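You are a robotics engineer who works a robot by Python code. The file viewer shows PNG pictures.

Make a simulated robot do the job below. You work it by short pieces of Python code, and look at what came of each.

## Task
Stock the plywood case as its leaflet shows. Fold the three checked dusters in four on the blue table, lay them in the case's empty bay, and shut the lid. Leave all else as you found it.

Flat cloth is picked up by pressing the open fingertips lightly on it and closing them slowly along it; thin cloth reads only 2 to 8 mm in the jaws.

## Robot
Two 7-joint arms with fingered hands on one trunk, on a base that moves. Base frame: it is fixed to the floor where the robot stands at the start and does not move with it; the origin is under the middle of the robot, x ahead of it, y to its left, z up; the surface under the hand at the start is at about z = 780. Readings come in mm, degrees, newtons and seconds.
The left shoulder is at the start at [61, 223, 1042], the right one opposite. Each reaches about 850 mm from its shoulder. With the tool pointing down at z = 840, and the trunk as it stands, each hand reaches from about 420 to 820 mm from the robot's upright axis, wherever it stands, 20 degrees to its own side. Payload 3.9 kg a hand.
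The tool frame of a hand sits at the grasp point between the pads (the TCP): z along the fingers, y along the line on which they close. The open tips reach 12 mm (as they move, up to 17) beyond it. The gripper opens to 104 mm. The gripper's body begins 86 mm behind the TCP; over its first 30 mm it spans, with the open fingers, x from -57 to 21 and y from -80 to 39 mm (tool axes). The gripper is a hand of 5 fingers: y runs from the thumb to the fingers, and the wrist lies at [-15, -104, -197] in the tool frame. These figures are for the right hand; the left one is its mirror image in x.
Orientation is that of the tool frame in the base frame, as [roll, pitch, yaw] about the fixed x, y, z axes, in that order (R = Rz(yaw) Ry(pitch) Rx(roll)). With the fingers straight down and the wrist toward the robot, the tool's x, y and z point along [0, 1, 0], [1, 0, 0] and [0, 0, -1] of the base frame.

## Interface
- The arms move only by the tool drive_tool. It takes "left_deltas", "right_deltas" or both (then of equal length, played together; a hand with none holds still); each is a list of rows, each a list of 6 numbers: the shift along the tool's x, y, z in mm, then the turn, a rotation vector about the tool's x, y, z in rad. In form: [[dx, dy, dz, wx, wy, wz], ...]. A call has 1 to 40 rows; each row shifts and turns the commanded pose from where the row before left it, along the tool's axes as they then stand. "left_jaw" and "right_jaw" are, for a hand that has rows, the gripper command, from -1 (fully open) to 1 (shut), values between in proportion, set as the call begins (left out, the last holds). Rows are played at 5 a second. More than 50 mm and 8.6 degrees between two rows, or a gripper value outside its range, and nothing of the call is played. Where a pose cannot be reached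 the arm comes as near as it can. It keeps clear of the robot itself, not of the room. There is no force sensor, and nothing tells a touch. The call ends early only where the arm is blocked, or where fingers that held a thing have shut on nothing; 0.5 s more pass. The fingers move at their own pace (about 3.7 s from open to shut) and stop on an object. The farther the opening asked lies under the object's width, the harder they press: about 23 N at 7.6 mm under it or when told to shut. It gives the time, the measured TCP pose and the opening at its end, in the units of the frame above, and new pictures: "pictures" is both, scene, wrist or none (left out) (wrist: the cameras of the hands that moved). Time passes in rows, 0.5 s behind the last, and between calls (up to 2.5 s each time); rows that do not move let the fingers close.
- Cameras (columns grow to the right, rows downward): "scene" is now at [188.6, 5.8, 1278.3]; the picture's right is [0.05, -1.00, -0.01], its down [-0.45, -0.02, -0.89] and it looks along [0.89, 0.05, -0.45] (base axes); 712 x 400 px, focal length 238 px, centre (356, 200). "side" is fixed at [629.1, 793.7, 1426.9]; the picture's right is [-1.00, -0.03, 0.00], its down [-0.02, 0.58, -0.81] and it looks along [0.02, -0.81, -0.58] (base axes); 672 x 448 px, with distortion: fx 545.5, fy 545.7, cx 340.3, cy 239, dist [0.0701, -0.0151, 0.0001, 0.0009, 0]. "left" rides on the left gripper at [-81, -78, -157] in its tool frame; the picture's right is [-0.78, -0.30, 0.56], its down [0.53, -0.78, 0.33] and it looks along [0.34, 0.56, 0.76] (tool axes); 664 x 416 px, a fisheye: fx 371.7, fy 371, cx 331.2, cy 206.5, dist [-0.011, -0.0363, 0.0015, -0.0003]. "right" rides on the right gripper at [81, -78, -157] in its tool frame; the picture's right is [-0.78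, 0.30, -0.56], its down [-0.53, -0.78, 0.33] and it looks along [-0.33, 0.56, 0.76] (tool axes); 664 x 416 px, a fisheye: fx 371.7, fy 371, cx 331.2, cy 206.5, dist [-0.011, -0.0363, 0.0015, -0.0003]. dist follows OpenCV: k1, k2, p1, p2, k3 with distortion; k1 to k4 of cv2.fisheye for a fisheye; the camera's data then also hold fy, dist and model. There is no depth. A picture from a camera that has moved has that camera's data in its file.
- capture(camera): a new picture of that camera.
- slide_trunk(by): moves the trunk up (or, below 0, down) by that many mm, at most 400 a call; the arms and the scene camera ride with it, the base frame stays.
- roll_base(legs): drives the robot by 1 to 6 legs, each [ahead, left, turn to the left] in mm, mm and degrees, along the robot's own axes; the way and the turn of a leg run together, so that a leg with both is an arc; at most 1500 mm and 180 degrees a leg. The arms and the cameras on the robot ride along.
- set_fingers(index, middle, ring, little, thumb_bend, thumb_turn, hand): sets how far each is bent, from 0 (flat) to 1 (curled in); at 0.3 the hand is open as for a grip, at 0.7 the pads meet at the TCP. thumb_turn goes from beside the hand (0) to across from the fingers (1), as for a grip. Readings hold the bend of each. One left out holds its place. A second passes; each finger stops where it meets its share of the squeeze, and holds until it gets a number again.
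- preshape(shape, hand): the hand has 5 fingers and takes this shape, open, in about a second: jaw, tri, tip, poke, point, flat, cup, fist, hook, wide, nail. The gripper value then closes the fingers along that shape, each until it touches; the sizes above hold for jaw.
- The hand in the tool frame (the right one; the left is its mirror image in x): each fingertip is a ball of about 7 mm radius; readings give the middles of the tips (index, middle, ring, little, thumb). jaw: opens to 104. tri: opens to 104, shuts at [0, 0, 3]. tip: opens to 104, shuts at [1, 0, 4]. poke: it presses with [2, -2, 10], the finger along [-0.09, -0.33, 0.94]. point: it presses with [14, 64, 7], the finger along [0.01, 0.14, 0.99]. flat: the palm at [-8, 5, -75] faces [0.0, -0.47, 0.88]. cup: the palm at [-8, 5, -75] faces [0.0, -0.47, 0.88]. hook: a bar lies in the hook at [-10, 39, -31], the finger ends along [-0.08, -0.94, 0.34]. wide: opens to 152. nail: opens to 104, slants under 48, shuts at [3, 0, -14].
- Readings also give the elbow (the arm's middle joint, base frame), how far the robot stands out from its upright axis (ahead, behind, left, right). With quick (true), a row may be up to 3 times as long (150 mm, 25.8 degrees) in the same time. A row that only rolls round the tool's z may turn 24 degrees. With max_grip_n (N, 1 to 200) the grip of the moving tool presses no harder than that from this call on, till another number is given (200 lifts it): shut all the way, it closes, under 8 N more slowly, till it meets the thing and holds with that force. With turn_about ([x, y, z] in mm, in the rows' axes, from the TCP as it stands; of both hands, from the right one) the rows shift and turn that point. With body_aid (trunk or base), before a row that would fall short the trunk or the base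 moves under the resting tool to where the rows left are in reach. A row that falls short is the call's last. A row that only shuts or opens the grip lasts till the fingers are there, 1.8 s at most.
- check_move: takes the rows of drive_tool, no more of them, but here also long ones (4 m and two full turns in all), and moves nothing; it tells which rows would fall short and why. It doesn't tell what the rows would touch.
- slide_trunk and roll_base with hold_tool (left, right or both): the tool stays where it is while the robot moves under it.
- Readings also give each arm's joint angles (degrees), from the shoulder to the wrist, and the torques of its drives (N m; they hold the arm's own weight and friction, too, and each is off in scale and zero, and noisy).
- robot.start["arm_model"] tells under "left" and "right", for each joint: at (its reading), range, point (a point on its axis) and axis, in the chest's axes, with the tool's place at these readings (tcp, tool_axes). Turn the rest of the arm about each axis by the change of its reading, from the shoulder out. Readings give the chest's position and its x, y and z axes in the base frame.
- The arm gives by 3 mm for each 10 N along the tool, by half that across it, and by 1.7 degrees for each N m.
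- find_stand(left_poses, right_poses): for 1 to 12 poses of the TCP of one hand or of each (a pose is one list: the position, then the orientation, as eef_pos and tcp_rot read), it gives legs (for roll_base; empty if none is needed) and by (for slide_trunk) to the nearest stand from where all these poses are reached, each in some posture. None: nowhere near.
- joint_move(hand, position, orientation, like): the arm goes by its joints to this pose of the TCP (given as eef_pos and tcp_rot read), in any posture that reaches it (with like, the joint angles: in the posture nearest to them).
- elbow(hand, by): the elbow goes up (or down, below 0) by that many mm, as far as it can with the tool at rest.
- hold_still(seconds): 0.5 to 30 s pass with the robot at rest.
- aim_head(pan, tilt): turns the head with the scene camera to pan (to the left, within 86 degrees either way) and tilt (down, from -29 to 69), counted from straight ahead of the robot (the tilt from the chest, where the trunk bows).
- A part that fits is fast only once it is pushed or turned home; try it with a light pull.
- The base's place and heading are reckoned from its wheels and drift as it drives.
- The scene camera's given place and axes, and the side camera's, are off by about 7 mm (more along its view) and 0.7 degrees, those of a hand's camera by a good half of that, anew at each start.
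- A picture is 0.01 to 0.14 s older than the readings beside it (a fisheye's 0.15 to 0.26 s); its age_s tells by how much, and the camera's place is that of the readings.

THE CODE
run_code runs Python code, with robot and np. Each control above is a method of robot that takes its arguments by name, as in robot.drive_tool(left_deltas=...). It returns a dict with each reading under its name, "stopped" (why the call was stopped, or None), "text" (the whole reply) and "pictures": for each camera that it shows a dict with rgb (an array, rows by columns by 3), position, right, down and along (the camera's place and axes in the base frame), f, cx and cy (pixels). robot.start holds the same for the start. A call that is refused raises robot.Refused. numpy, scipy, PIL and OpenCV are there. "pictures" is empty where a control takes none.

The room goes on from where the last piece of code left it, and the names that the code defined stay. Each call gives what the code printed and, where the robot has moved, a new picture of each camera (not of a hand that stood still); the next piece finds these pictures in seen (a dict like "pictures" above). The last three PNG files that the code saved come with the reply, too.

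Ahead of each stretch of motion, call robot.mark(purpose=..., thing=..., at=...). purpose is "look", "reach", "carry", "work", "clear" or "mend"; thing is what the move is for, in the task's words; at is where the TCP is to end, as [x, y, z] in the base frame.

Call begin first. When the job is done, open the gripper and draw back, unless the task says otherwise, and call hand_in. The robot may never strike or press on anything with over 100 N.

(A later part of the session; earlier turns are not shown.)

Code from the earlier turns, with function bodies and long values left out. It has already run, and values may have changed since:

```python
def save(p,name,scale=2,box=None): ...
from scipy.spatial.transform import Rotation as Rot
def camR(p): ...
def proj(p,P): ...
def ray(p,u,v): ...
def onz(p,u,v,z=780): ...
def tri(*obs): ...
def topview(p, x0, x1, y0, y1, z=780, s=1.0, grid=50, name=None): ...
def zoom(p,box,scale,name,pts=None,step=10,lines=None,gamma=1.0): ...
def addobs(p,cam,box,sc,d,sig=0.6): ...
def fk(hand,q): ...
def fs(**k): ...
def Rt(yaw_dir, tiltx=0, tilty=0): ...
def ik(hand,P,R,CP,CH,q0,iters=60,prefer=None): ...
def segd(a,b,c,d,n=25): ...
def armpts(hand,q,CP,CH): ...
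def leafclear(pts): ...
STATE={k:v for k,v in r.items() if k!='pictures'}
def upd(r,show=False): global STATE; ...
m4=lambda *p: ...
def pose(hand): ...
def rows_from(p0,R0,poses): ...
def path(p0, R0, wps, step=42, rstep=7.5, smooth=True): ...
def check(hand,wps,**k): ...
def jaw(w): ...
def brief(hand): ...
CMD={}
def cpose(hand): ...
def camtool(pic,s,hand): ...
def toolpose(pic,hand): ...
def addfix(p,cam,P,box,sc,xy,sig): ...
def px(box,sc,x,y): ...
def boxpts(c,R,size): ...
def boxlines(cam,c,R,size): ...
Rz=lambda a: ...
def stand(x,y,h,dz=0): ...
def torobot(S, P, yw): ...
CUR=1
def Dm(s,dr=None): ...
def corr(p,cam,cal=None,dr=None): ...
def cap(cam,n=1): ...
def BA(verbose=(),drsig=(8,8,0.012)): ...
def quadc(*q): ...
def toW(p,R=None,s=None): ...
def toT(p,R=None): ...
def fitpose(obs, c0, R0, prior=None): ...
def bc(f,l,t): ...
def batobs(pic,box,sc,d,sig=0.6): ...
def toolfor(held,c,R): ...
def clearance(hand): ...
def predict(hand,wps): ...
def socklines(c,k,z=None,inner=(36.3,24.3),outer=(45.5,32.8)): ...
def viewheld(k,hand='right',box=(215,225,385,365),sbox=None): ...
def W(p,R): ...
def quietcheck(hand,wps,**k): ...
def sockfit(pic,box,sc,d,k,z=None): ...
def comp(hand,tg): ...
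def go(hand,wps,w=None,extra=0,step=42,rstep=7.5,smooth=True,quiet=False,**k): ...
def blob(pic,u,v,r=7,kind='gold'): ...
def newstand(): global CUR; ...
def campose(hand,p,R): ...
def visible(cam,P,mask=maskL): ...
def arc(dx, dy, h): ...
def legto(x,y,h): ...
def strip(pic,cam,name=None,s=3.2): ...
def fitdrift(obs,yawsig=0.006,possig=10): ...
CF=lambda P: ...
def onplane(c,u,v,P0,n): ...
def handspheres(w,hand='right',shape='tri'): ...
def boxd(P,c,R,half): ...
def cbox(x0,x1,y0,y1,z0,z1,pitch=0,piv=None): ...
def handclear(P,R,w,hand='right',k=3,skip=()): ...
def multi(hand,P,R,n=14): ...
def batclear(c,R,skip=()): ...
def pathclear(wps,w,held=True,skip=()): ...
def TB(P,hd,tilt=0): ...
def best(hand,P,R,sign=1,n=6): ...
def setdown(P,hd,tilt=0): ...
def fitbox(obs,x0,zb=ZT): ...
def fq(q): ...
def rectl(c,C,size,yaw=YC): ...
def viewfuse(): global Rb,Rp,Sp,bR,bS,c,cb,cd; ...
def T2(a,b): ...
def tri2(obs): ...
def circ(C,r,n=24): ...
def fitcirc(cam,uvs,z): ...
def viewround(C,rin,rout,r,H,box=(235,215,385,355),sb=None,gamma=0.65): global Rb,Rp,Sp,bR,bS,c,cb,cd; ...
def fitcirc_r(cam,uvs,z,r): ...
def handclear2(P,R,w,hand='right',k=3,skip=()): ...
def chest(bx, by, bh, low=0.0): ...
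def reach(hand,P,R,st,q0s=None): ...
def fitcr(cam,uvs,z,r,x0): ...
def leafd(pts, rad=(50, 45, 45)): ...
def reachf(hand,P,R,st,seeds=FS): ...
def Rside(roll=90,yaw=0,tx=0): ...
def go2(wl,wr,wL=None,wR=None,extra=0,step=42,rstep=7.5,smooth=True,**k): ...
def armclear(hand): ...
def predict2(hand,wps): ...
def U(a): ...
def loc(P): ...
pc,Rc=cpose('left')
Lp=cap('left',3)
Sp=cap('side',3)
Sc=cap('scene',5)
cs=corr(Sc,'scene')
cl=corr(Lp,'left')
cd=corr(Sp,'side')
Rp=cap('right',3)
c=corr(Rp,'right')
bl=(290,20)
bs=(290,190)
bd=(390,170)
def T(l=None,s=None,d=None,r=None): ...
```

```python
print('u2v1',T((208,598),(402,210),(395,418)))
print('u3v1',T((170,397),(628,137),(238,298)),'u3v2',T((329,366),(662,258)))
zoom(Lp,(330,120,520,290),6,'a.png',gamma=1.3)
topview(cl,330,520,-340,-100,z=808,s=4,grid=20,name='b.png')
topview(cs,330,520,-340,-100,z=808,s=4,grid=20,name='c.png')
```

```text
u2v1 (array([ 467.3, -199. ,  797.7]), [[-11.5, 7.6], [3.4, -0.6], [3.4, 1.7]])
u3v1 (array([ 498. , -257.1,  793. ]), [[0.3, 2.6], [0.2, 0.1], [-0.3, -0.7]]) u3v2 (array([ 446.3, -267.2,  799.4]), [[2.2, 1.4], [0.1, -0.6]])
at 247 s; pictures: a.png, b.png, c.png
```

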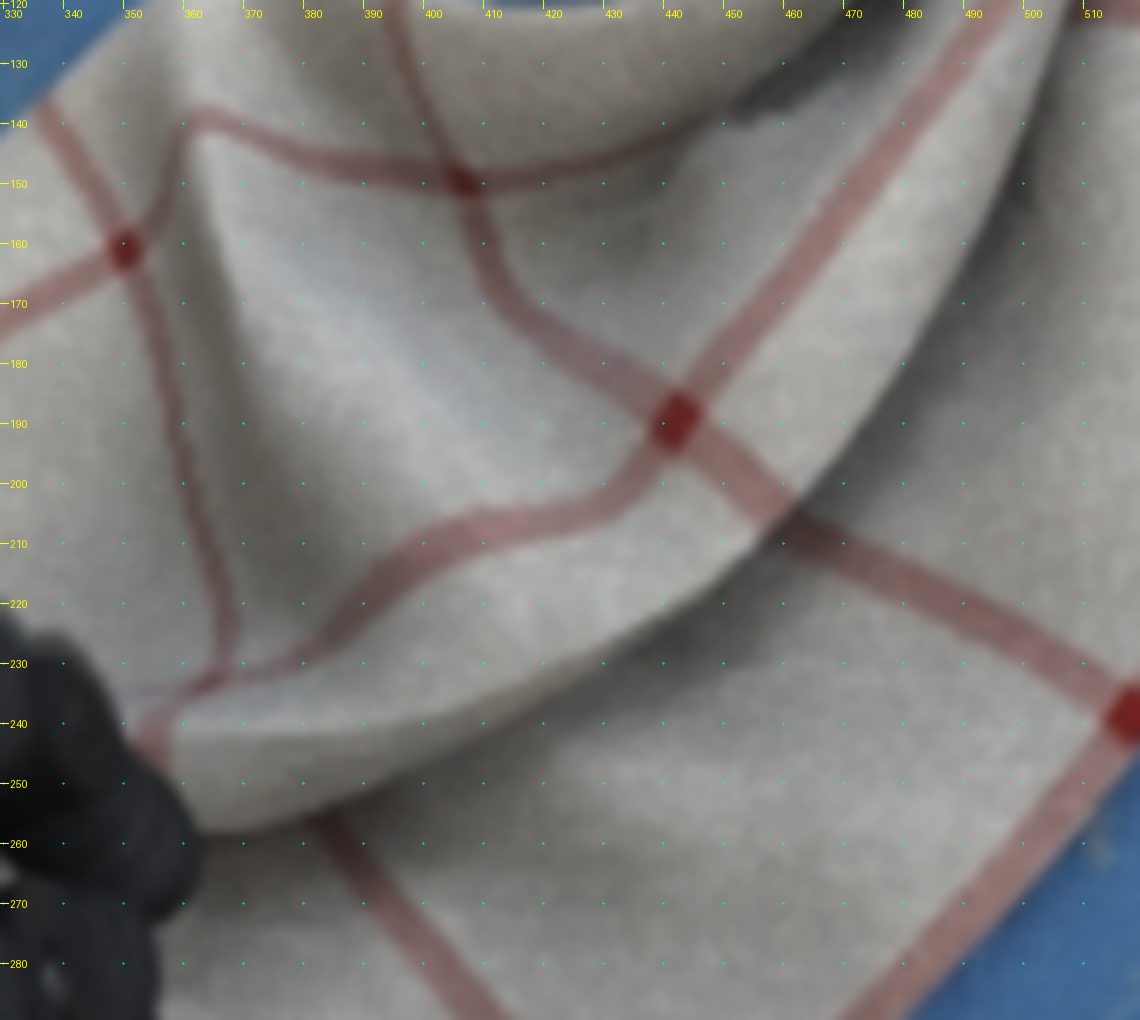

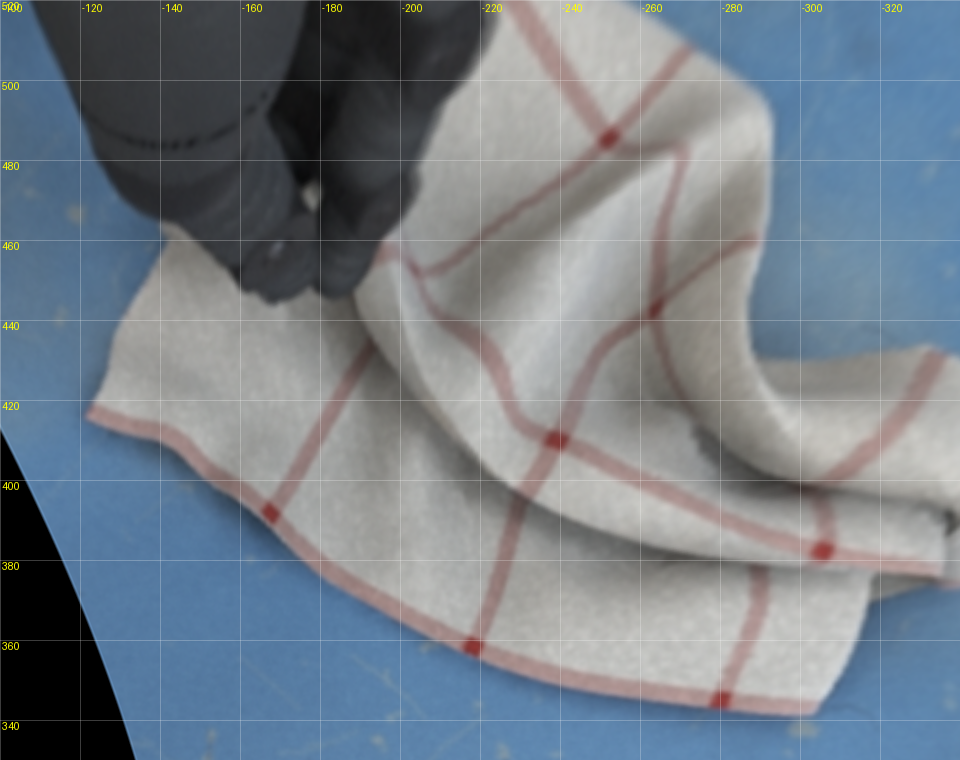

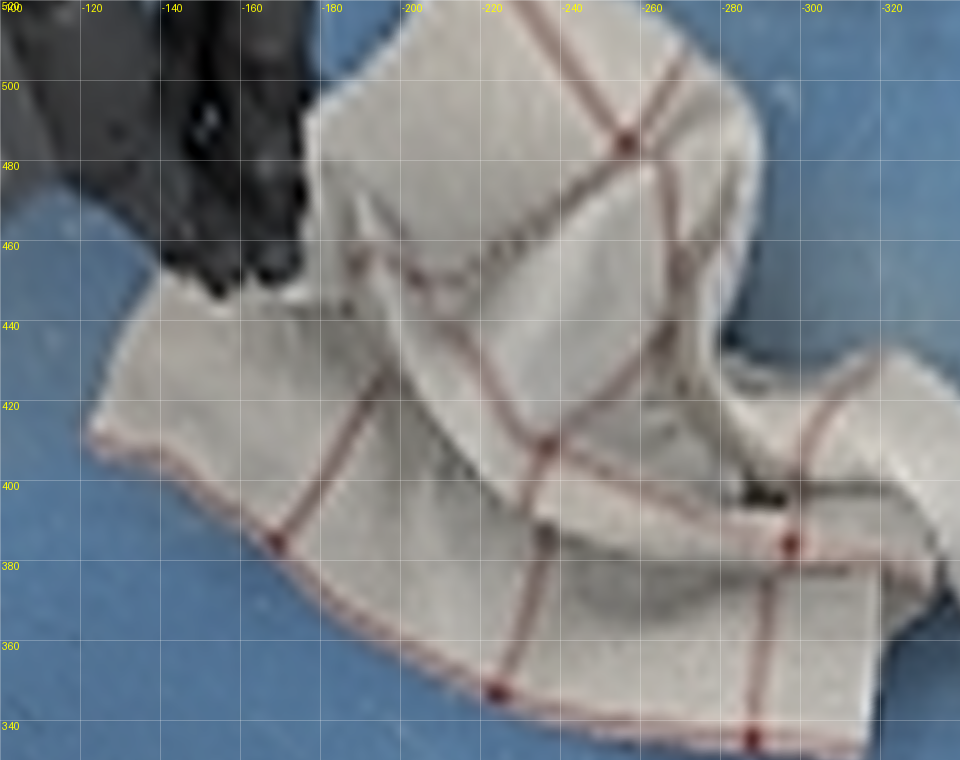

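```python
Rg=Rt(-22,-30);Pg=np.array([402,-251,806.5]);zt=Rg[:,2]
robot.mark(purpose='reach',thing='white duster',at=Pg.tolist())
wps=[W(np.array([395,-205,862.]),Rt(-32,-18)),W(Pg-zt*38-6*U(-22),Rg),W(Pg-8*U(-22)+[0,0,1],Rg)+(18,),W(Pg,Rg)+(8,)]
predict2('left',wps);print(quietcheck('left',wps))
go('left',wps,w=37,extra=2)
Lp=cap('left',3);zoom(Lp,(240,170,460,370),5,'a.png',gamma=0.9)
```

```text
left ok True arm-leaf 97 margin 28 hand ('leaf', 97.6) q [ 42.  30. -64. 108.  -6. -52.  59.]
every row is in reach
left t 249.1 W [ 401.1 -251.1  807.4] [150.1, 0.1, 65.6] w 35.2 rows 10 err [-0.9 -0.1  0.9] [ 0.1 -0.1 -0. ] q [ 41  30 -63 109  -6 -52  58]
at 249 s; pictures: scene, left, side, a.png
```

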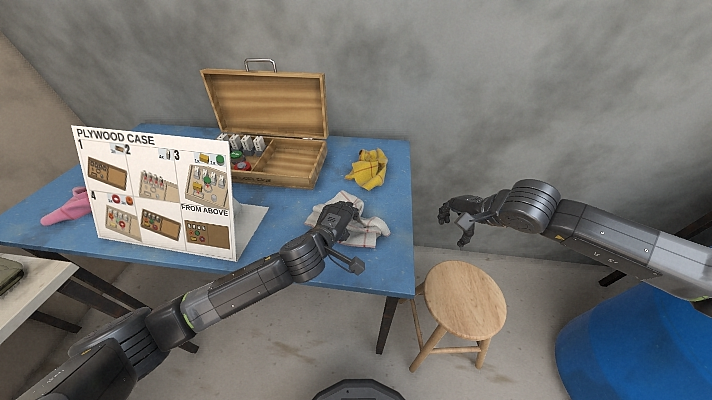

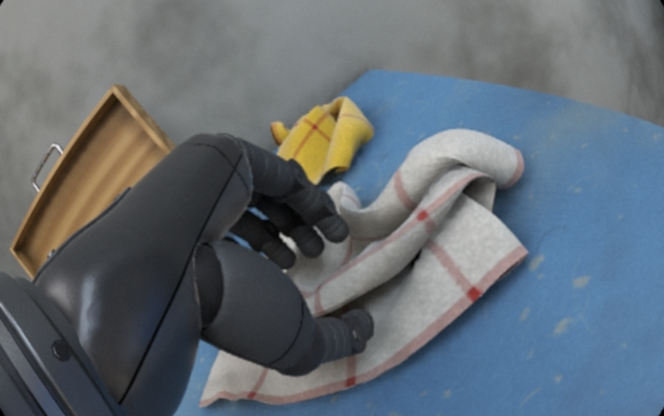

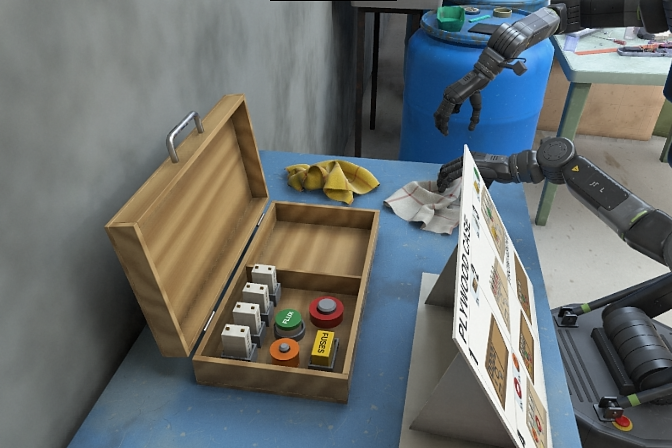

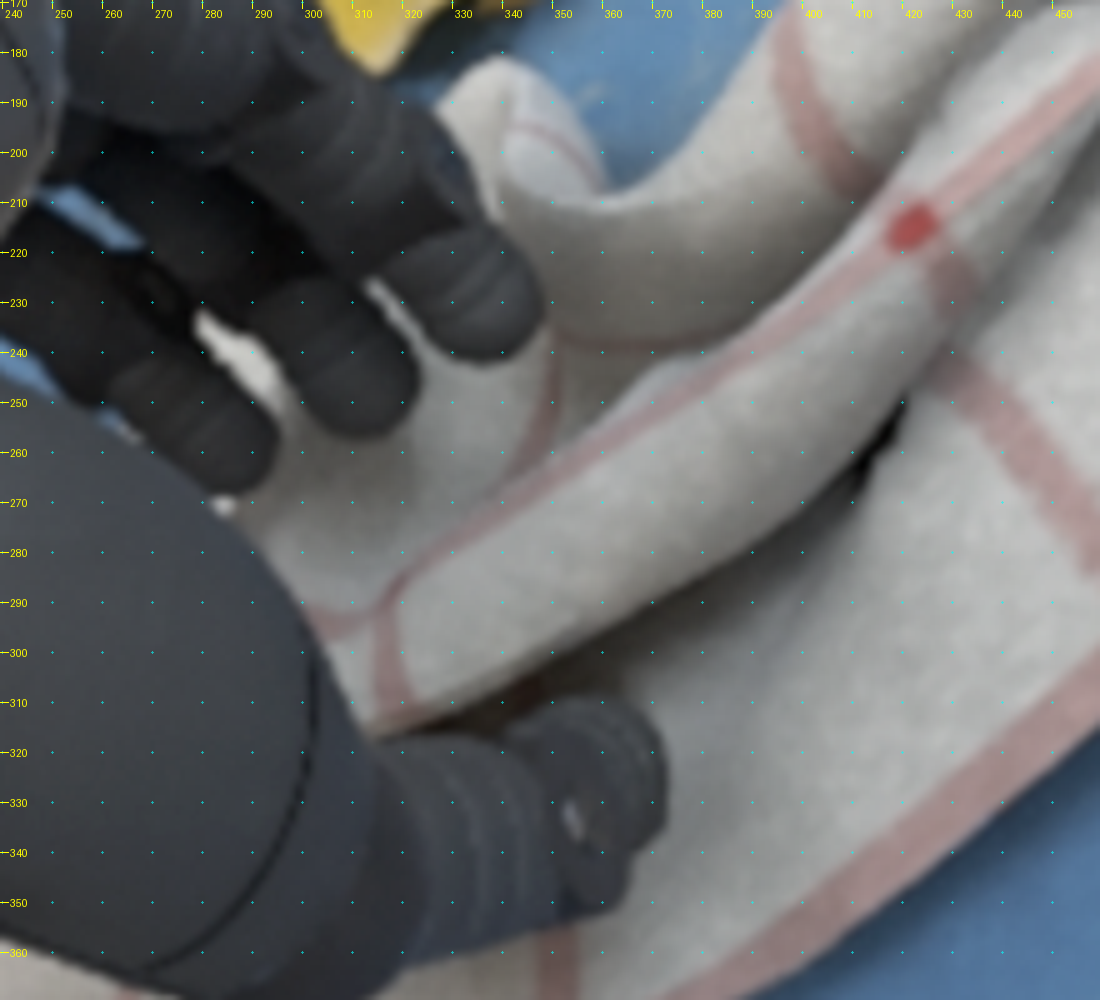

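```python
pc,Rc=cpose('left')
go('left',[(pc+[2,-1,-6],Rc,1.2)],w=0,extra=3,max_grip_n=20)
print(STATE['left_fingertips'])
Lp=cap('left',3);zoom(Lp,(240,170,460,370),5,'a.png',gamma=0.9)
```

```text
left t 251.1 W [ 403.5 -251.2  801.8] [150.0, 0.1, 65.6] w 0.0 rows 9 err [-0.5  0.7  1.3] [ 0.  -0.1 -0. ] q [ 41  29 -63 107  -7 -51  58]
[[-6.0, 5.0, 5.1], [11.4, 2.8, 5.4], [27.8, -0.2, -0.4], [42.9, 1.8, -12.4], [1.1, -6.8, 4.2]]
at 251 s; pictures: scene, left, side, a.png
```

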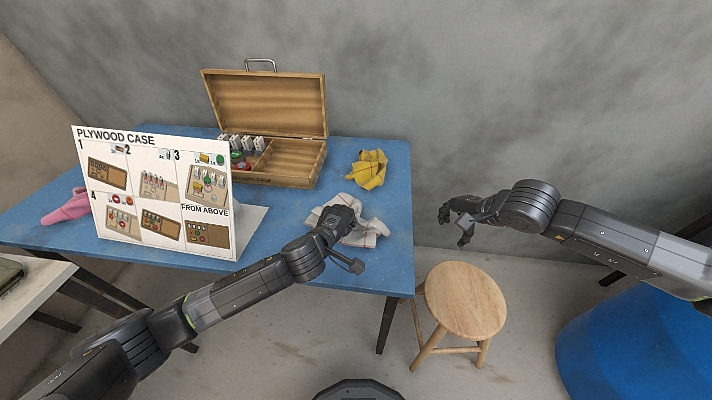

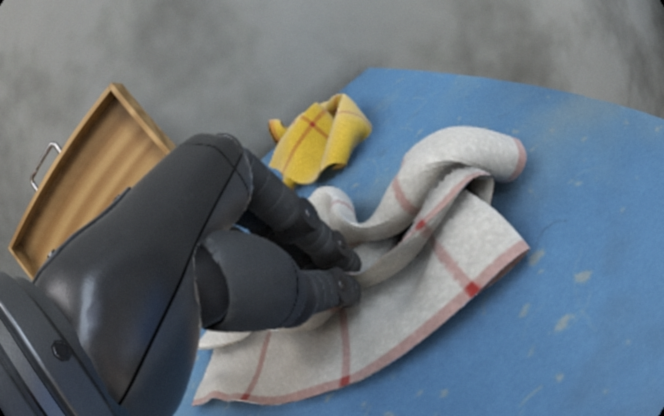

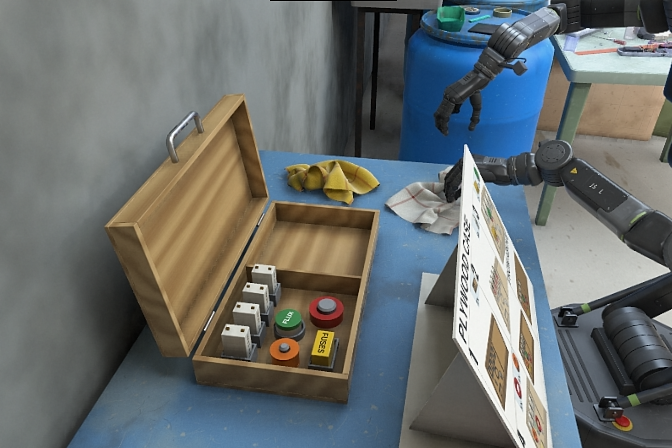

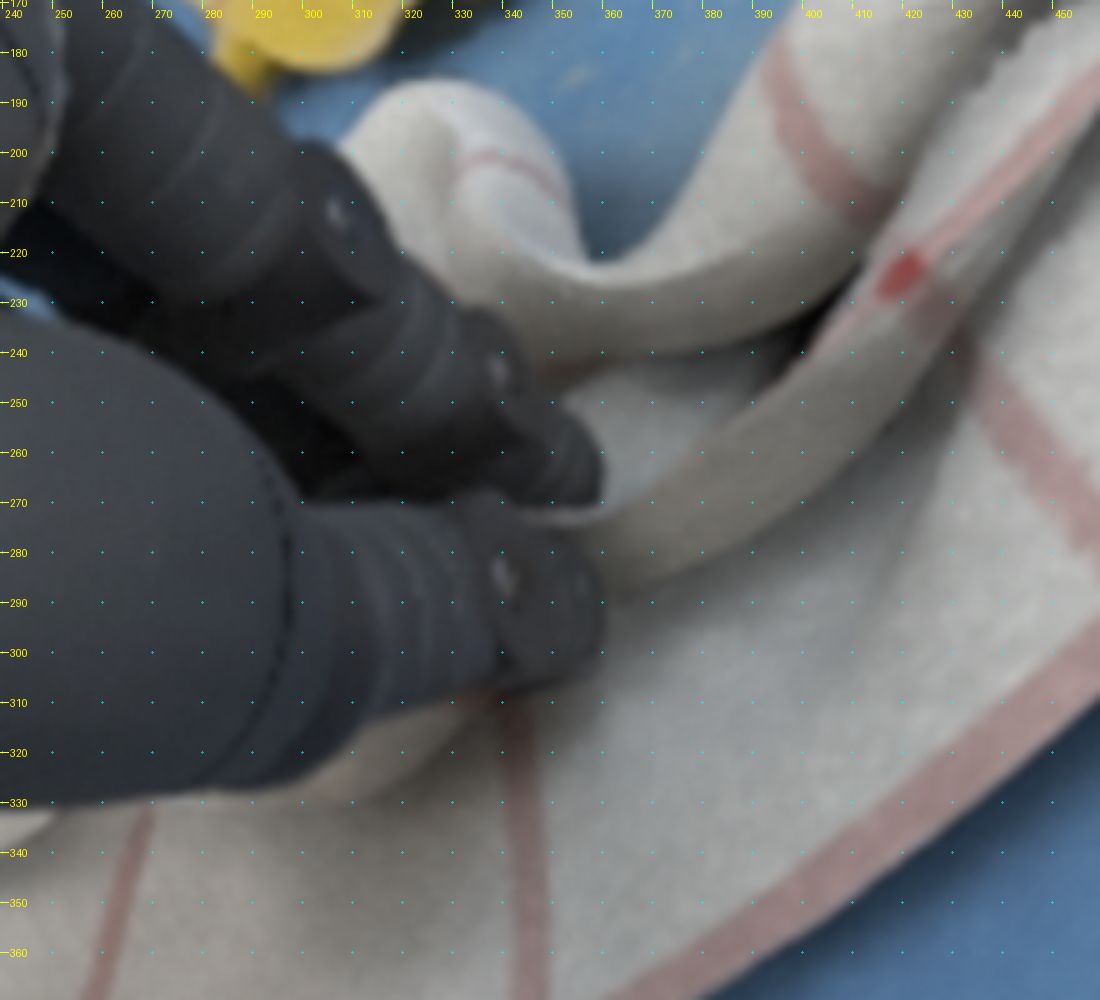

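```python
pc,Rc=cpose('left')
robot.mark(purpose='work',thing='white duster',at=[410,-235,1070])
wps=[(pc+[0,0,30],Rc,12),W(np.array([410,-235,1070.]),Rt(-22,-40))+(28,)]
predict2('left',wps)
go('left',wps,extra=4)
print(STATE['left_fingertips'])
Sc=cap('scene',3);cs=corr(Sc,'scene');Sp=cap('side',3);cd=corr(Sp,'side');Rp=cap('right',3);c=corr(Rp,'right');Lp=cap('left',3);cl=corr(Lp,'left')
zoom(Sc,(270,90,420,250),6,'a.png');zoom(Sp,(390,60,520,230),6,'b.png')
```

```text
left ok True arm-leaf 160 margin 21 hand ('front', 177.8) q [ 65.  31. -51. 123.  18. -72.  50.]
left t 254.5 W [ 408.6 -234.8 1070.9] [139.8, 0.2, 65.7] w 0.0 rows 16 err [-1.4  0.3  0.9] [-0.2 -0.1 -0.2] q [ 66  32 -52 124  18 -72  51]
[[-6.9, 4.9, 4.7], [11.4, 2.8, 5.4], [27.8, -0.2, -0.4], [42.9, 1.8, -12.4], [-0.1, -7.0, 5.1]]
at 255 s; pictures: scene, left, side, a.png, b.png
```

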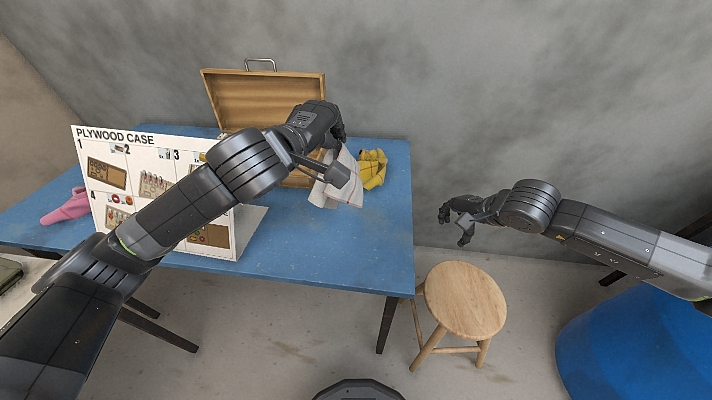

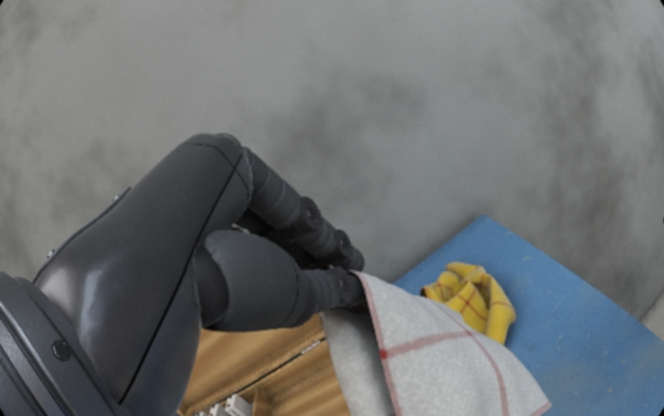

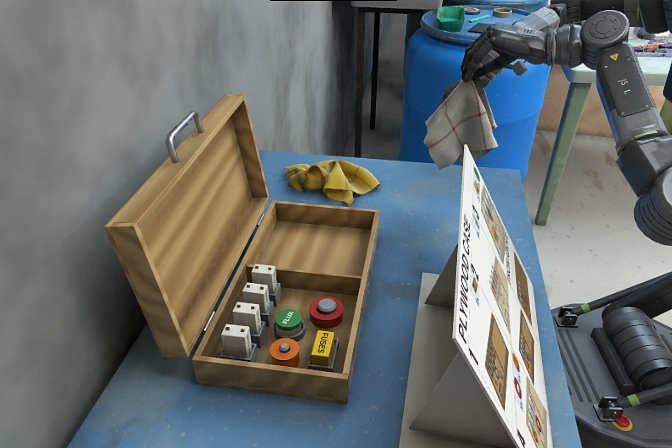

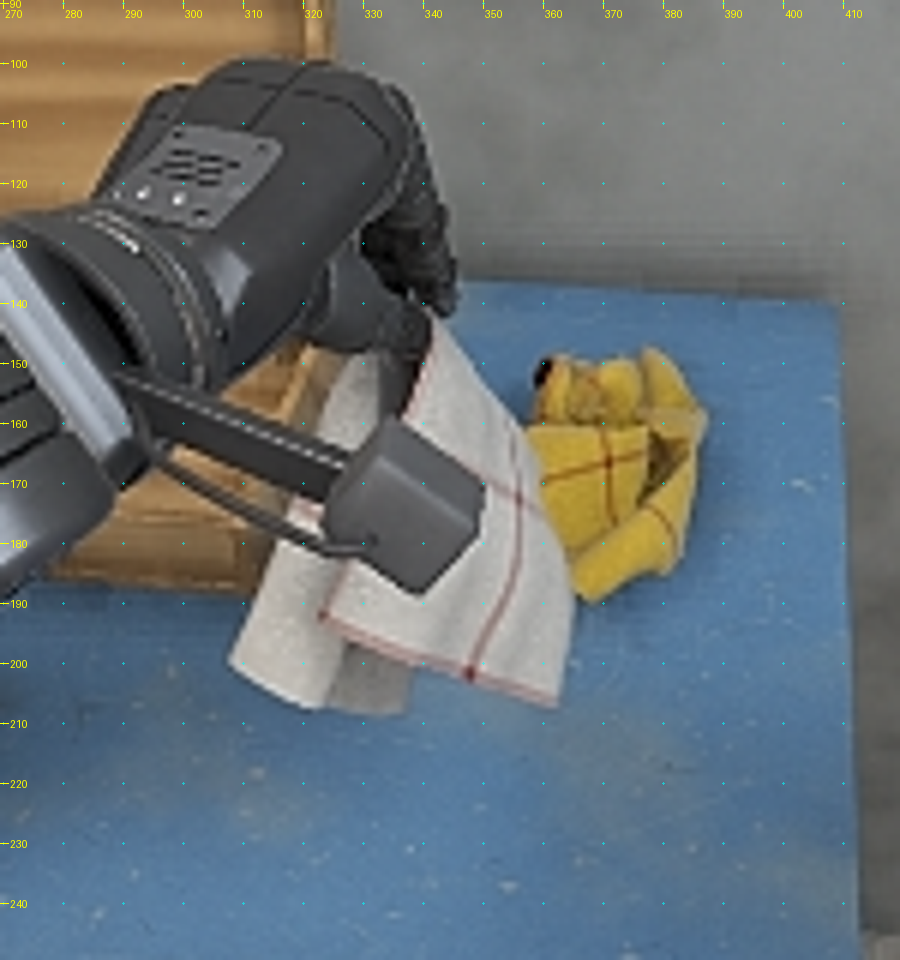

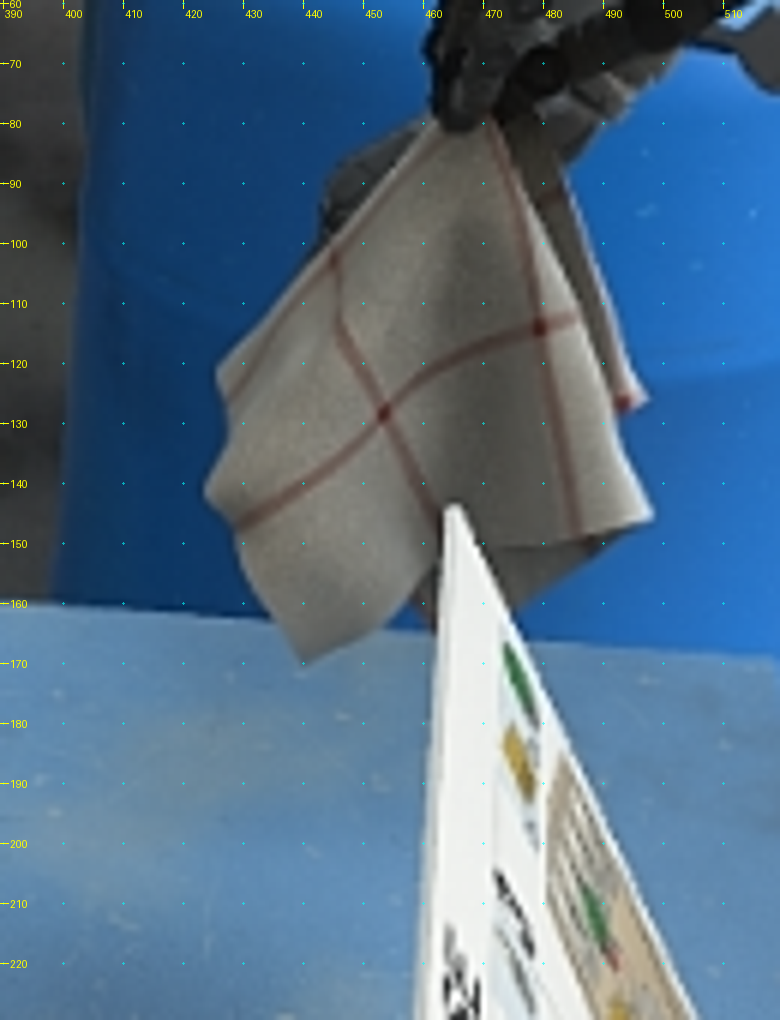

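```python
zoom(Lp,(310,250,570,416),4.2,'a.png')
bs=(270,90)
def S6(x,y): return (cs,*px(bs,6,x,y))
print('u1v3',tri(S6(520,498),(cl,470,333)))
print('B',tri(S6(558,708),(cl,551,405)))
print('d2',tri(S6(322,615),(cd,*px((390,60),6,624,403))))
```

```text
u1v3 (array([ 398.2, -269.5,  996.9]), [[-0.2, 0.4], [-0.3, -1.5]])
B (array([ 368.4, -282.8,  915.8]), [[-0.5, 0.2], [0.8, -1.6]])
d2 (array([ 356.2, -199.5,  980. ]), [[-0.1, 0.1], [-0.1, -0.1]])
at 255 s; pictures: a.png
```

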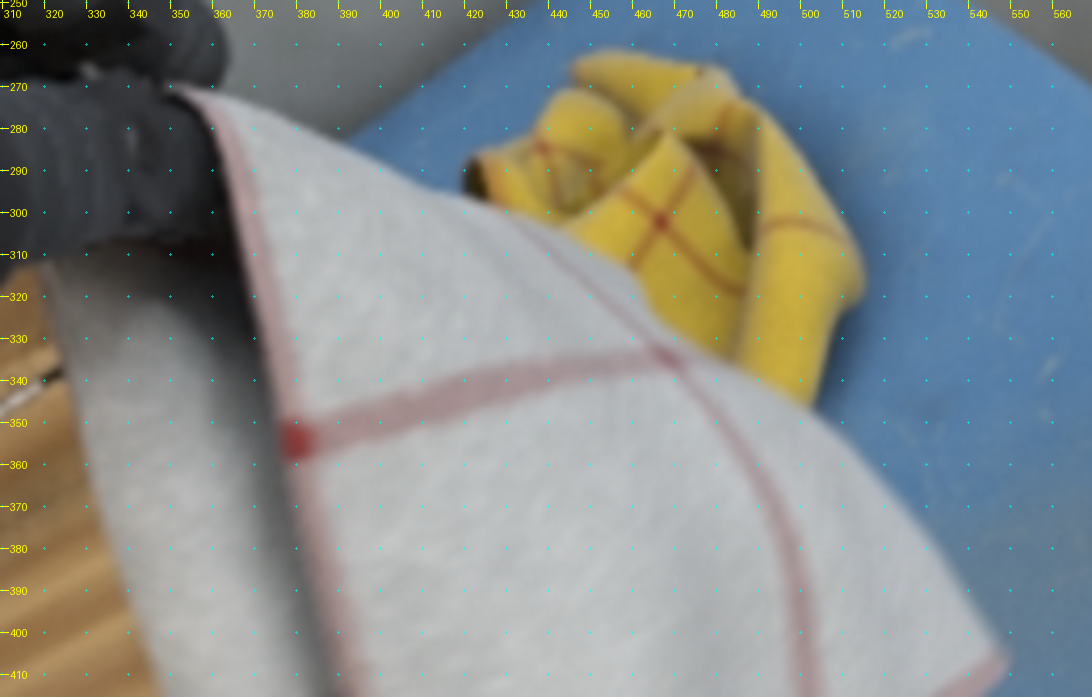

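```python
def Rzy(z,y):
    z=np.array(z,float);z/=np.linalg.norm(z);y=np.array(y,float);y-=z*(y@z);y/=np.linalg.norm(y);return np.stack([np.cross(y,z),y,z],1)
Rs_=Rzy((-0.1,0.95,0.28),(0.95,0.2,-0.25));Pg=np.array([373,-274,940+40.]);Pp_=Pg-85*Rs_[:,2]
print(Pp_,Pp_+Rs_@[-15,-104,-197]);sols=multi('right',Pp_,Rs_,16);print(sols)
cp=np.array(STATE['chest position']);ch=np.array(STATE['chest axes']).T;q0=np.array(STATE['right_joint angles']);print(q0)
def simj(q0,q1,hand='right'):
    for t in np.linspace(0,1,9):
        p,R,pts,_=fk(hand,q0+(np.array(q1)-q0)*t);p=toW(ch@p+cp);R=Dm(CUR)[0]@ch@R
        print(t,p.round(),R[:,2].round(2),handclear(p,R,59,k=1))
for s in([50,46,-59,107,56,-30,75],[50,46,-59,107,-125,29,-103],[59,48,-86,96,61,19,92],[44,44,-74,110,129,37,13]):
    q1,ok=ik('right',*W(Pp_,Rs_),cp,ch,s,100);print(ok,q1.round())
# later poses
for P,R in[((410,-250,1130),Rt(20,-40)),((480,-385,1030),Rt(15,-40)),((290,-385,900),Rt(15,-10)),((480,-385,797),Rt(15,0)),((440,-425,785),Rt(80,-40)),((440,-200,800),Rt(80,0))]:
    print(P,multi('right',np.array(P,float),R,10)[:3])
```

```text
[ 381.53894097 -355.11993926  956.09096527] [ 298.06947397 -557.77112669  913.48410773]
[(45, [20, 22, -10, 96, 105, -49, 42]), (31, [22, 28, -17, 96, -67, 43, -141]), (30, [72, 54, -98, 96, -134, -31, -44])]
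[  63.5   62.9  -70.1  115.  -128.8   58.6 -139.4]
True [ 29.  41. -35.  96. 136. -30.  25.]
True [  29.   40.  -34.   96.  -44.   30. -155.]
True [  77.   53. -105.   96.   52.   34.  132.]
True [ 25.  35. -26.  96. 124. -35.  32.]
(410, -250, 1130) [(27, [82, 22, -59, 117, 21, -81, 58]), (27, [70, 13, -45, 117, 15, -86, 43]), (27, [63, 6, -37, 117, 9, -88, 32])]
(480, -385, 1030) [(31, [75, 45, -68, 113, 16, -55, 64]), (31, [70, 43, -62, 113, 16, -56, 60]), (31, [56, 35, -43, 113, 16, -61, 43])]
(290, -385, 900) [(7, [65, 49, -71, 137, -149, 83, -113]), (7, [63, 49, -68, 137, 31, -83, 66]), (7, [50, 44, -54, 137, 29, -89, 56])]
(480, -385, 797) [(54, [74, 31, -82, 83, 48, -56, 45]), (50, [61, 28, -61, 83, 39, -65, 34]), (46, [55, 24, -51, 83, 34, -69, 28])]
(440, -425, 785) [(46, [54, 33, -55, 49, -40, 69, 80]), (46, [54, 33, -56, 49, -39, 69, 79]), (37, [76, 36, -110, 49, 10, 64, 59])]
(440, -200, 800) [(30, [82, 7, -92, 55, 106, -50, -42]), (28, [70, 5, -67, 55, 82, -62, -41]), (23, [62, 0, -46, 55, 63, -73, -45])]
at 255 s; pictures: none, as the robot has not moved
```

```python
def dev(q0,q1,hand='right'):
    o=[]
    for t in np.linspace(0,1,21):
        p,R,pts,_=fk(hand,q0+(np.array(q1)-q0)*t);p=toW(ch@p+cp);R=Dm(CUR)[0]@ch@R;S=handspheres(59);C=p+S[:,:3]@R.T
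        o.append((p,handclear(p,R,59,k=1)[0][1],(np.linalg.norm(C[:,:2]-[410,-235],axis=1)-S[:,3]).min()))
    P=np.array([x[0] for x in o]);return round(np.linalg.norm(np.diff(P,axis=0),axis=1).sum()),min(x[1] for x in o),round(min(x[2] for x in o)),P[::4].round().tolist()
Pp_=Pg-110*Rs_[:,2];sol=[]
for s in([29,41,-35,96,136,-30,25],[40,50,-50,96,160,-20,5],[20,22,-10,96,105,-49,42],[77,53,-105,96,52,34,132],[60,55,-80,96,30,20,150]):
    q1,ok=ik('right',*W(Pp_,Rs_),cp,ch,s,100);print(ok,q1.round(),dev(q0,q1))
for P,R in[((385,-440,930),Rzy((0.1,0.8,-0.6),(1,0,0))),((385,-440,930),Rzy((0.0,0.95,-0.3),(1,0,0))),((385,-440,930),Rzy((0.0,0.6,-0.8),(0.9,0.4,0)))]:
    print(quietcheck('right',[W(np.array(P,float),R)]));predict2('right',[W(np.array(P,float),R)])
```

```text
True [ 28.  41. -32.  94. 138. -35.  22.] (733, 55.1, 88, [[357.0, -514.0, 837.0], [314.0, -352.0, 929.0], [404.0, -367.0, 1044.0], [487.0, -438.0, 975.0], [447.0, -407.0, 883.0], [384.0, -379.0, 949.0]])
True [ 36.  49. -48.  94. 162. -29.   5.] (737, 50.6, 96, [[357.0, -514.0, 837.0], [300.0, -357.0, 923.0], [395.0, -371.0, 1032.0], [478.0, -440.0, 955.0], [430.0, -406.0, 869.0], [384.0, -379.0, 949.0]])
True [ 20.  23.  -8.  94. 108. -52.  39.] (830, 63.8, 68, [[357.0, -514.0, 837.0], [338.0, -334.0, 959.0], [430.0, -365.0, 1093.0], [516.0, -451.0, 1017.0], [475.0, -413.0, 903.0], [384.0, -379.0, 949.0]])
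True [  78.   55. -108.   94.   49.   37.  136.] (333, 15.9, 107, [[357.0, -514.0, 837.0], [299.0, -416.0, 835.0], [296.0, -374.0, 855.0], [290.0, -360.0, 861.0], [299.0, -349.0, 903.0], [384.0, -379.0, 949.0]])
True [ 60.  56. -83.  94.  27.  31. 151.] (298, 22.7, 109, [[357.0, -514.0, 837.0], [319.0, -421.0, 842.0], [328.0, -386.0, 860.0], [323.0, -374.0, 858.0], [318.0, -357.0, 895.0], [384.0, -379.0, 949.0]])
every row is in reach
right ok True arm-leaf 541 margin 30 hand ('front', 359.1) q [  53.   66.  -59.  113. -109.   26. -114.]
every row is in reach
right ok True arm-leaf 544 margin 8 hand ('front', 359.8) q [  41.   62.  -49.  102.  -53.   22. -164.]
every row is in reach
right ok True arm-leaf 540 margin 19 hand ('front', 354.2) q [  62.   63.  -61.  107.  -91.   35. -153.]
at 257 s; pictures: scene, side
```

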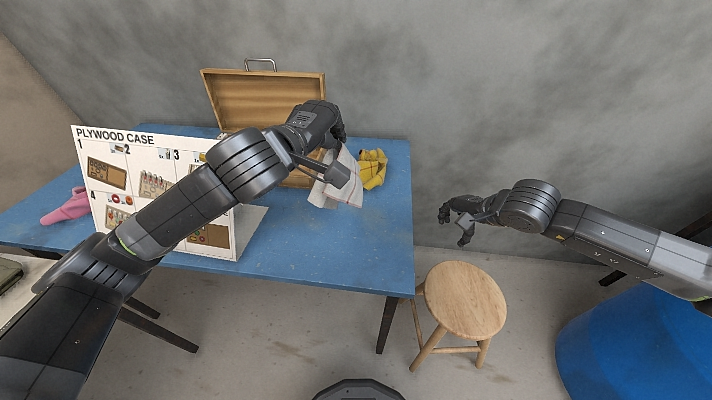

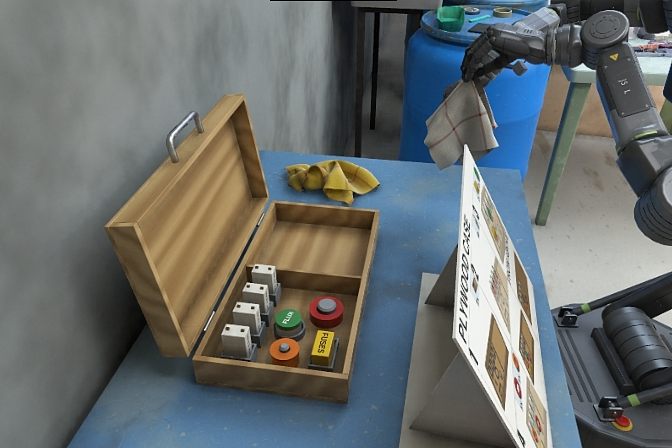

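```python
Pi=np.array([385,-470,945.])
for Ri in(Rzy((0.1,0.7,-0.7),(0.9,0.3,0)),Rzy((0.1,0.5,-0.85),(0.9,0.35,0))):
    qi,ok=ik('right',*W(Pi,Ri),cp,ch,q0,200);print('qi',qi.round(),ok)
    for s in([29,41,-35,96,136,-30,25],[77,53,-105,96,52,34,132],[60,55,-80,96,30,20,150],[85,50,-120,96,70,40,120]):
        q1,ok=ik('right',*W(Pp_,Rs_),cp,ch,s,100);print(ok,q1.round(),dev(qi,q1))
```

```text
qi [  58.   70.  -61.  110.  -89.   25. -148.] True
True [ 28.  41. -32.  94. 138. -35.  22.] (583, 59.2, 124, [[385.0, -470.0, 945.0], [418.0, -438.0, 1044.0], [489.0, -500.0, 1034.0], [497.0, -503.0, 918.0], [431.0, -419.0, 869.0], [384.0, -379.0, 949.0]])
True [  78.   55. -108.   94.   49.   37.  136.] (254, 68.1, 113, [[385.0, -470.0, 945.0], [380.0, -427.0, 955.0], [394.0, -416.0, 927.0], [368.0, -394.0, 886.0], [341.0, -367.0, 904.0], [384.0, -379.0, 949.0]])
True [ 60.  56. -83.  94.  27.  31. 151.] (255, 70.0, 118, [[385.0, -470.0, 945.0], [392.0, -437.0, 963.0], [414.0, -437.0, 936.0], [393.0, -416.0, 889.0], [359.0, -380.0, 902.0], [384.0, -379.0, 949.0]])
True [  89.   51. -124.   94.   61.   44.  129.] (272, 67.1, 107, [[385.0, -470.0, 945.0], [371.0, -416.0, 948.0], [376.0, -396.0, 918.0], [346.0, -374.0, 883.0], [326.0, -355.0, 906.0], [384.0, -379.0, 949.0]])
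qi [  64.   68.  -61.  112. -102.   36. -146.] True
True [ 28.  41. -32.  94. 138. -35.  22.] (631, 72.0, 124, [[385.0, -470.0, 945.0], [387.0, -396.0, 1053.0], [469.0, -455.0, 1081.0], [504.0, -486.0, 963.0], [442.0, -417.0, 884.0], [384.0, -379.0, 949.0]])
True [  78.   55. -108.   94.   49.   37.  136.] (253, 80.7, 109, [[385.0, -470.0, 945.0], [360.0, -407.0, 953.0], [371.0, -391.0, 936.0], [352.0, -377.0, 900.0], [332.0, -360.0, 914.0], [384.0, -379.0, 949.0]])
True [ 60.  56. -83.  94.  27.  31. 151.] (246, 79.9, 113, [[385.0, -470.0, 945.0], [375.0, -417.0, 961.0], [395.0, -410.0, 945.0], [379.0, -398.0, 902.0], [350.0, -371.0, 910.0], [384.0, -379.0, 949.0]])
True [  89.   51. -124.   94.   61.   44.  129.] (276, 80.3, 105, [[385.0, -470.0, 945.0], [349.0, -398.0, 946.0], [351.0, -374.0, 928.0], [328.0, -359.0, 897.0], [316.0, -349.0, 916.0], [384.0, -379.0, 949.0]])
at 257 s; pictures: none, as the robot has not moved
```

```python
robot.mark(purpose='reach',thing='white duster',at=Pg.tolist())
pc,Rc=cpose('left')
go2([(pc+[0,0,40],Rc)],[W(Pi,Ri)],wR=50)
pT,RT=W(Pp_,Rs_)
r=upd(robot.joint_move(hand='right',position=pT.tolist(),orientation=Rot.from_matrix(RT).as_euler('xyz',degrees=True).tolist(),like=[78,55,-108,94,49,37,136]));CMD.pop('right',None)
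print(STATE['clock'],toW(pose('right')[0]),STATE['right_joint angles'])
upd(robot.hold_still(seconds=0.5))
def look():
    global Sc,cs,Sp,cd,Rp,c,Lp,cl
    Sc=cap('scene',3);cs=corr(Sc,'scene');Sp=cap('side',3);cd=corr(Sp,'side');Rp=cap('right',3);c=corr(Rp,'right');Lp=cap('left',3);cl=corr(Lp,'left')
look();zoom(Sc,(290,110,440,230),7,'a.png');zoom(Rp,(140,0,460,416),2.6,'b.png',step=20)
```

```text
left t 258.6 W [ 408.8 -234.7 1110.5] w 0.0 rows 5 err [-1.2  0.4  0.5] [-0.1 -0.1 -0.2] q [ 71  30 -49 123  24 -76  50]
right t 258.6 W [ 384.7 -470.8  945.4] w 49.6 rows 5 err [-0.3 -0.8  0.4] [-0.1 -0.   0. ] q [  63   68  -60  112 -102   37 -146]
Traceback (most recent call last):
  File "code165", line 5, in <module>
    r=upd(robot.joint_move(hand='right',position=pT.tolist(),orientation=Rot.from_matrix(RT).as_euler('xyz',degrees=True).tolist(),like=[78,55,-108,94,49,37,136]));CMD.pop('right',None)
          ~~~~~~~~~~~~~~~~^^^^^^^^^^^^^^^^^^^^^^^^^^^^^^^^^^^^^^^^^^^^^^^^^^^^^^^^^^^^^^^^^^^^^^^^^^^^^^^^^^^^^^^^^^^^^^^^^^^^^^^^^^^^^^^^^^^^^^^^^^^^^^^^^^^^^^^^
Refused: it found no way there; nothing moved
at 259 s; pictures: scene, right, left, side
```

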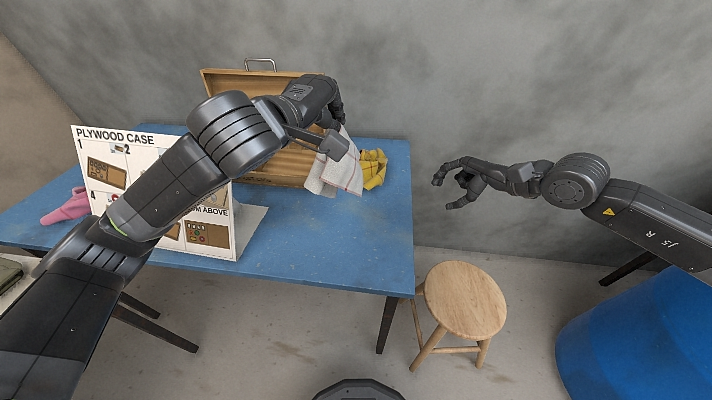

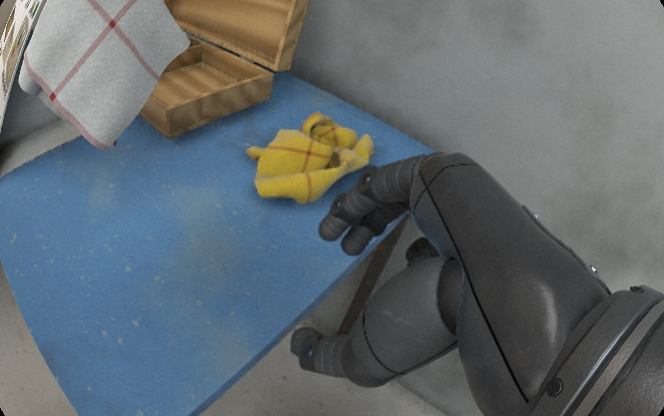

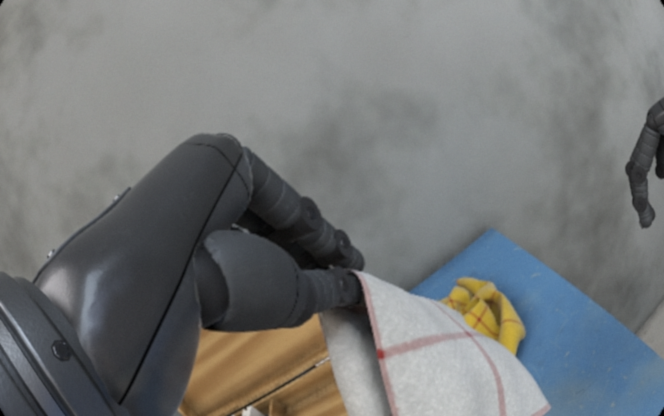

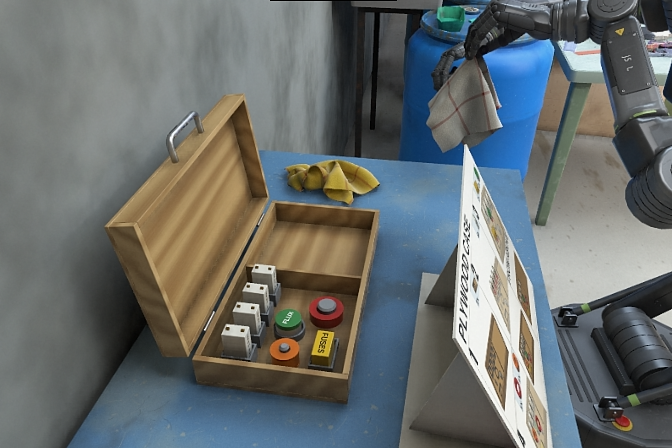

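```python
def look():
    global Sc,cs,Sp,cd,Rp,c,Lp,cl
    Sc=cap('scene',3);cs=corr(Sc,'scene');Sp=cap('side',3);cd=corr(Sp,'side');Rp=cap('right',3);c=corr(Rp,'right');Lp=cap('left',3);cl=corr(Lp,'left')
q0=np.array(STATE['right_joint angles']);cands=[]
for el in(16,5,-10,-25):
  for zt_ in(949,):
    R=Rzy((-0.1,np.cos(np.radians(el)),np.sin(np.radians(el))),(0.95,0.2,-0.25));P=np.array([384,-385,zt_])
    for s in([29,41,-35,96,136,-30,25],[77,53,-105,96,52,34,132],[60,55,-80,96,30,20,150],[55,55,-70,100,60,-15,100]):
        q1,ok=ik('right',*W(P,R),cp,ch,s,150)
        if not ok: continue
        Z=[toW(ch@fk('right',q0+(q1-q0)*t)[0]+cp)[2] for t in np.linspace(0,1,21)];d=dev(q0,q1)
        print(el,q1.round(),'sink',round(min(Z[0],Z[-1])-min(Z)),d[:3]);cands.append((P,R,q1))
```

```text
16 [ 28.  42. -31.  94. 138. -35.  22.] sink 63 (636, 73.4, 130)
16 [  78.   55. -108.   93.   49.   38.  136.] sink 50 (252, 80.8, 114)
16 [ 61.  56. -83.  94.  27.  31. 151.] sink 50 (245, 80.6, 118)
16 [  84.   54. -116.   93.   55.   41.  132.] sink 50 (261, 80.6, 111)
5 [ 34.  49. -39.  98. 131. -30.  29.] sink 42 (582, 96.3, 134)
5 [  86.   58. -112.   98.   43.   28.  137.] sink 40 (237, 92.0, 115)
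5 [ 70.  59. -91.  98.  20.  23. 155.] sink 42 (238, 90.9, 121)
5 [  94.   55. -123.   98.   54.   32.  130.] sink 40 (247, 91.0, 112)
-10 [ 49.  57. -54. 102. 116. -26.  42.] sink 19 (518, 120.2, 135)
-10 [  99.   58. -121.  102.   35.   17.  141.] sink 27 (232, 105.7, 114)
-10 [  88.   60. -107.  102.    9.   14.  163.] sink 31 (237, 103.9, 122)
-10 [ 53.  58. -61. 102. 122. -23.  38.] sink 19 (506, 119.5, 135)
-25 [ 65.  60. -69. 106.  97. -28.  57.] sink 3 (487, 140.2, 134)
-25 [ 115.   54. -134.  106.   27.    8.  146.] sink 18 (242, 117.5, 102)
-25 [ 111.   56. -128.  106.    1.    8.  170.] sink 24 (241, 113.7, 110)
-25 [ 77.  61. -84. 106. 105. -21.  54.] sink 2 (449, 139.0, 134)
at 259 s; pictures: none, as the robot has not moved
```

```python
def jm(hand,P,R,like):
    pT,RT=W(np.array(P,float),R)
    r=upd(robot.joint_move(hand=hand,position=pT.tolist(),orientation=Rot.from_matrix(RT).as_euler('xyz',degrees=True).tolist(),like=[float(x) for x in like]));CMD.pop(hand,None)
    print(STATE['clock'],toW(pose(hand)[0]).round(1),STATE[hand+'_joint angles']);return r
for i in(5,8,12):
    try: jm('right',*cands[i]);break
    except robot.Refused as e: print(i,e)
look();zoom(Sc,(290,110,440,230),7,'a.png');zoom(Rp,(140,0,460,416),2.6,'b.png',step=20)
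```

```text
266.7 [ 384.1 -385.6  948.7] [84.0, 58.3, -109.7, 98.0, 41.3, 27.6, 138.2]
at 267 s; pictures: scene, right, side, a.png, b.png
```

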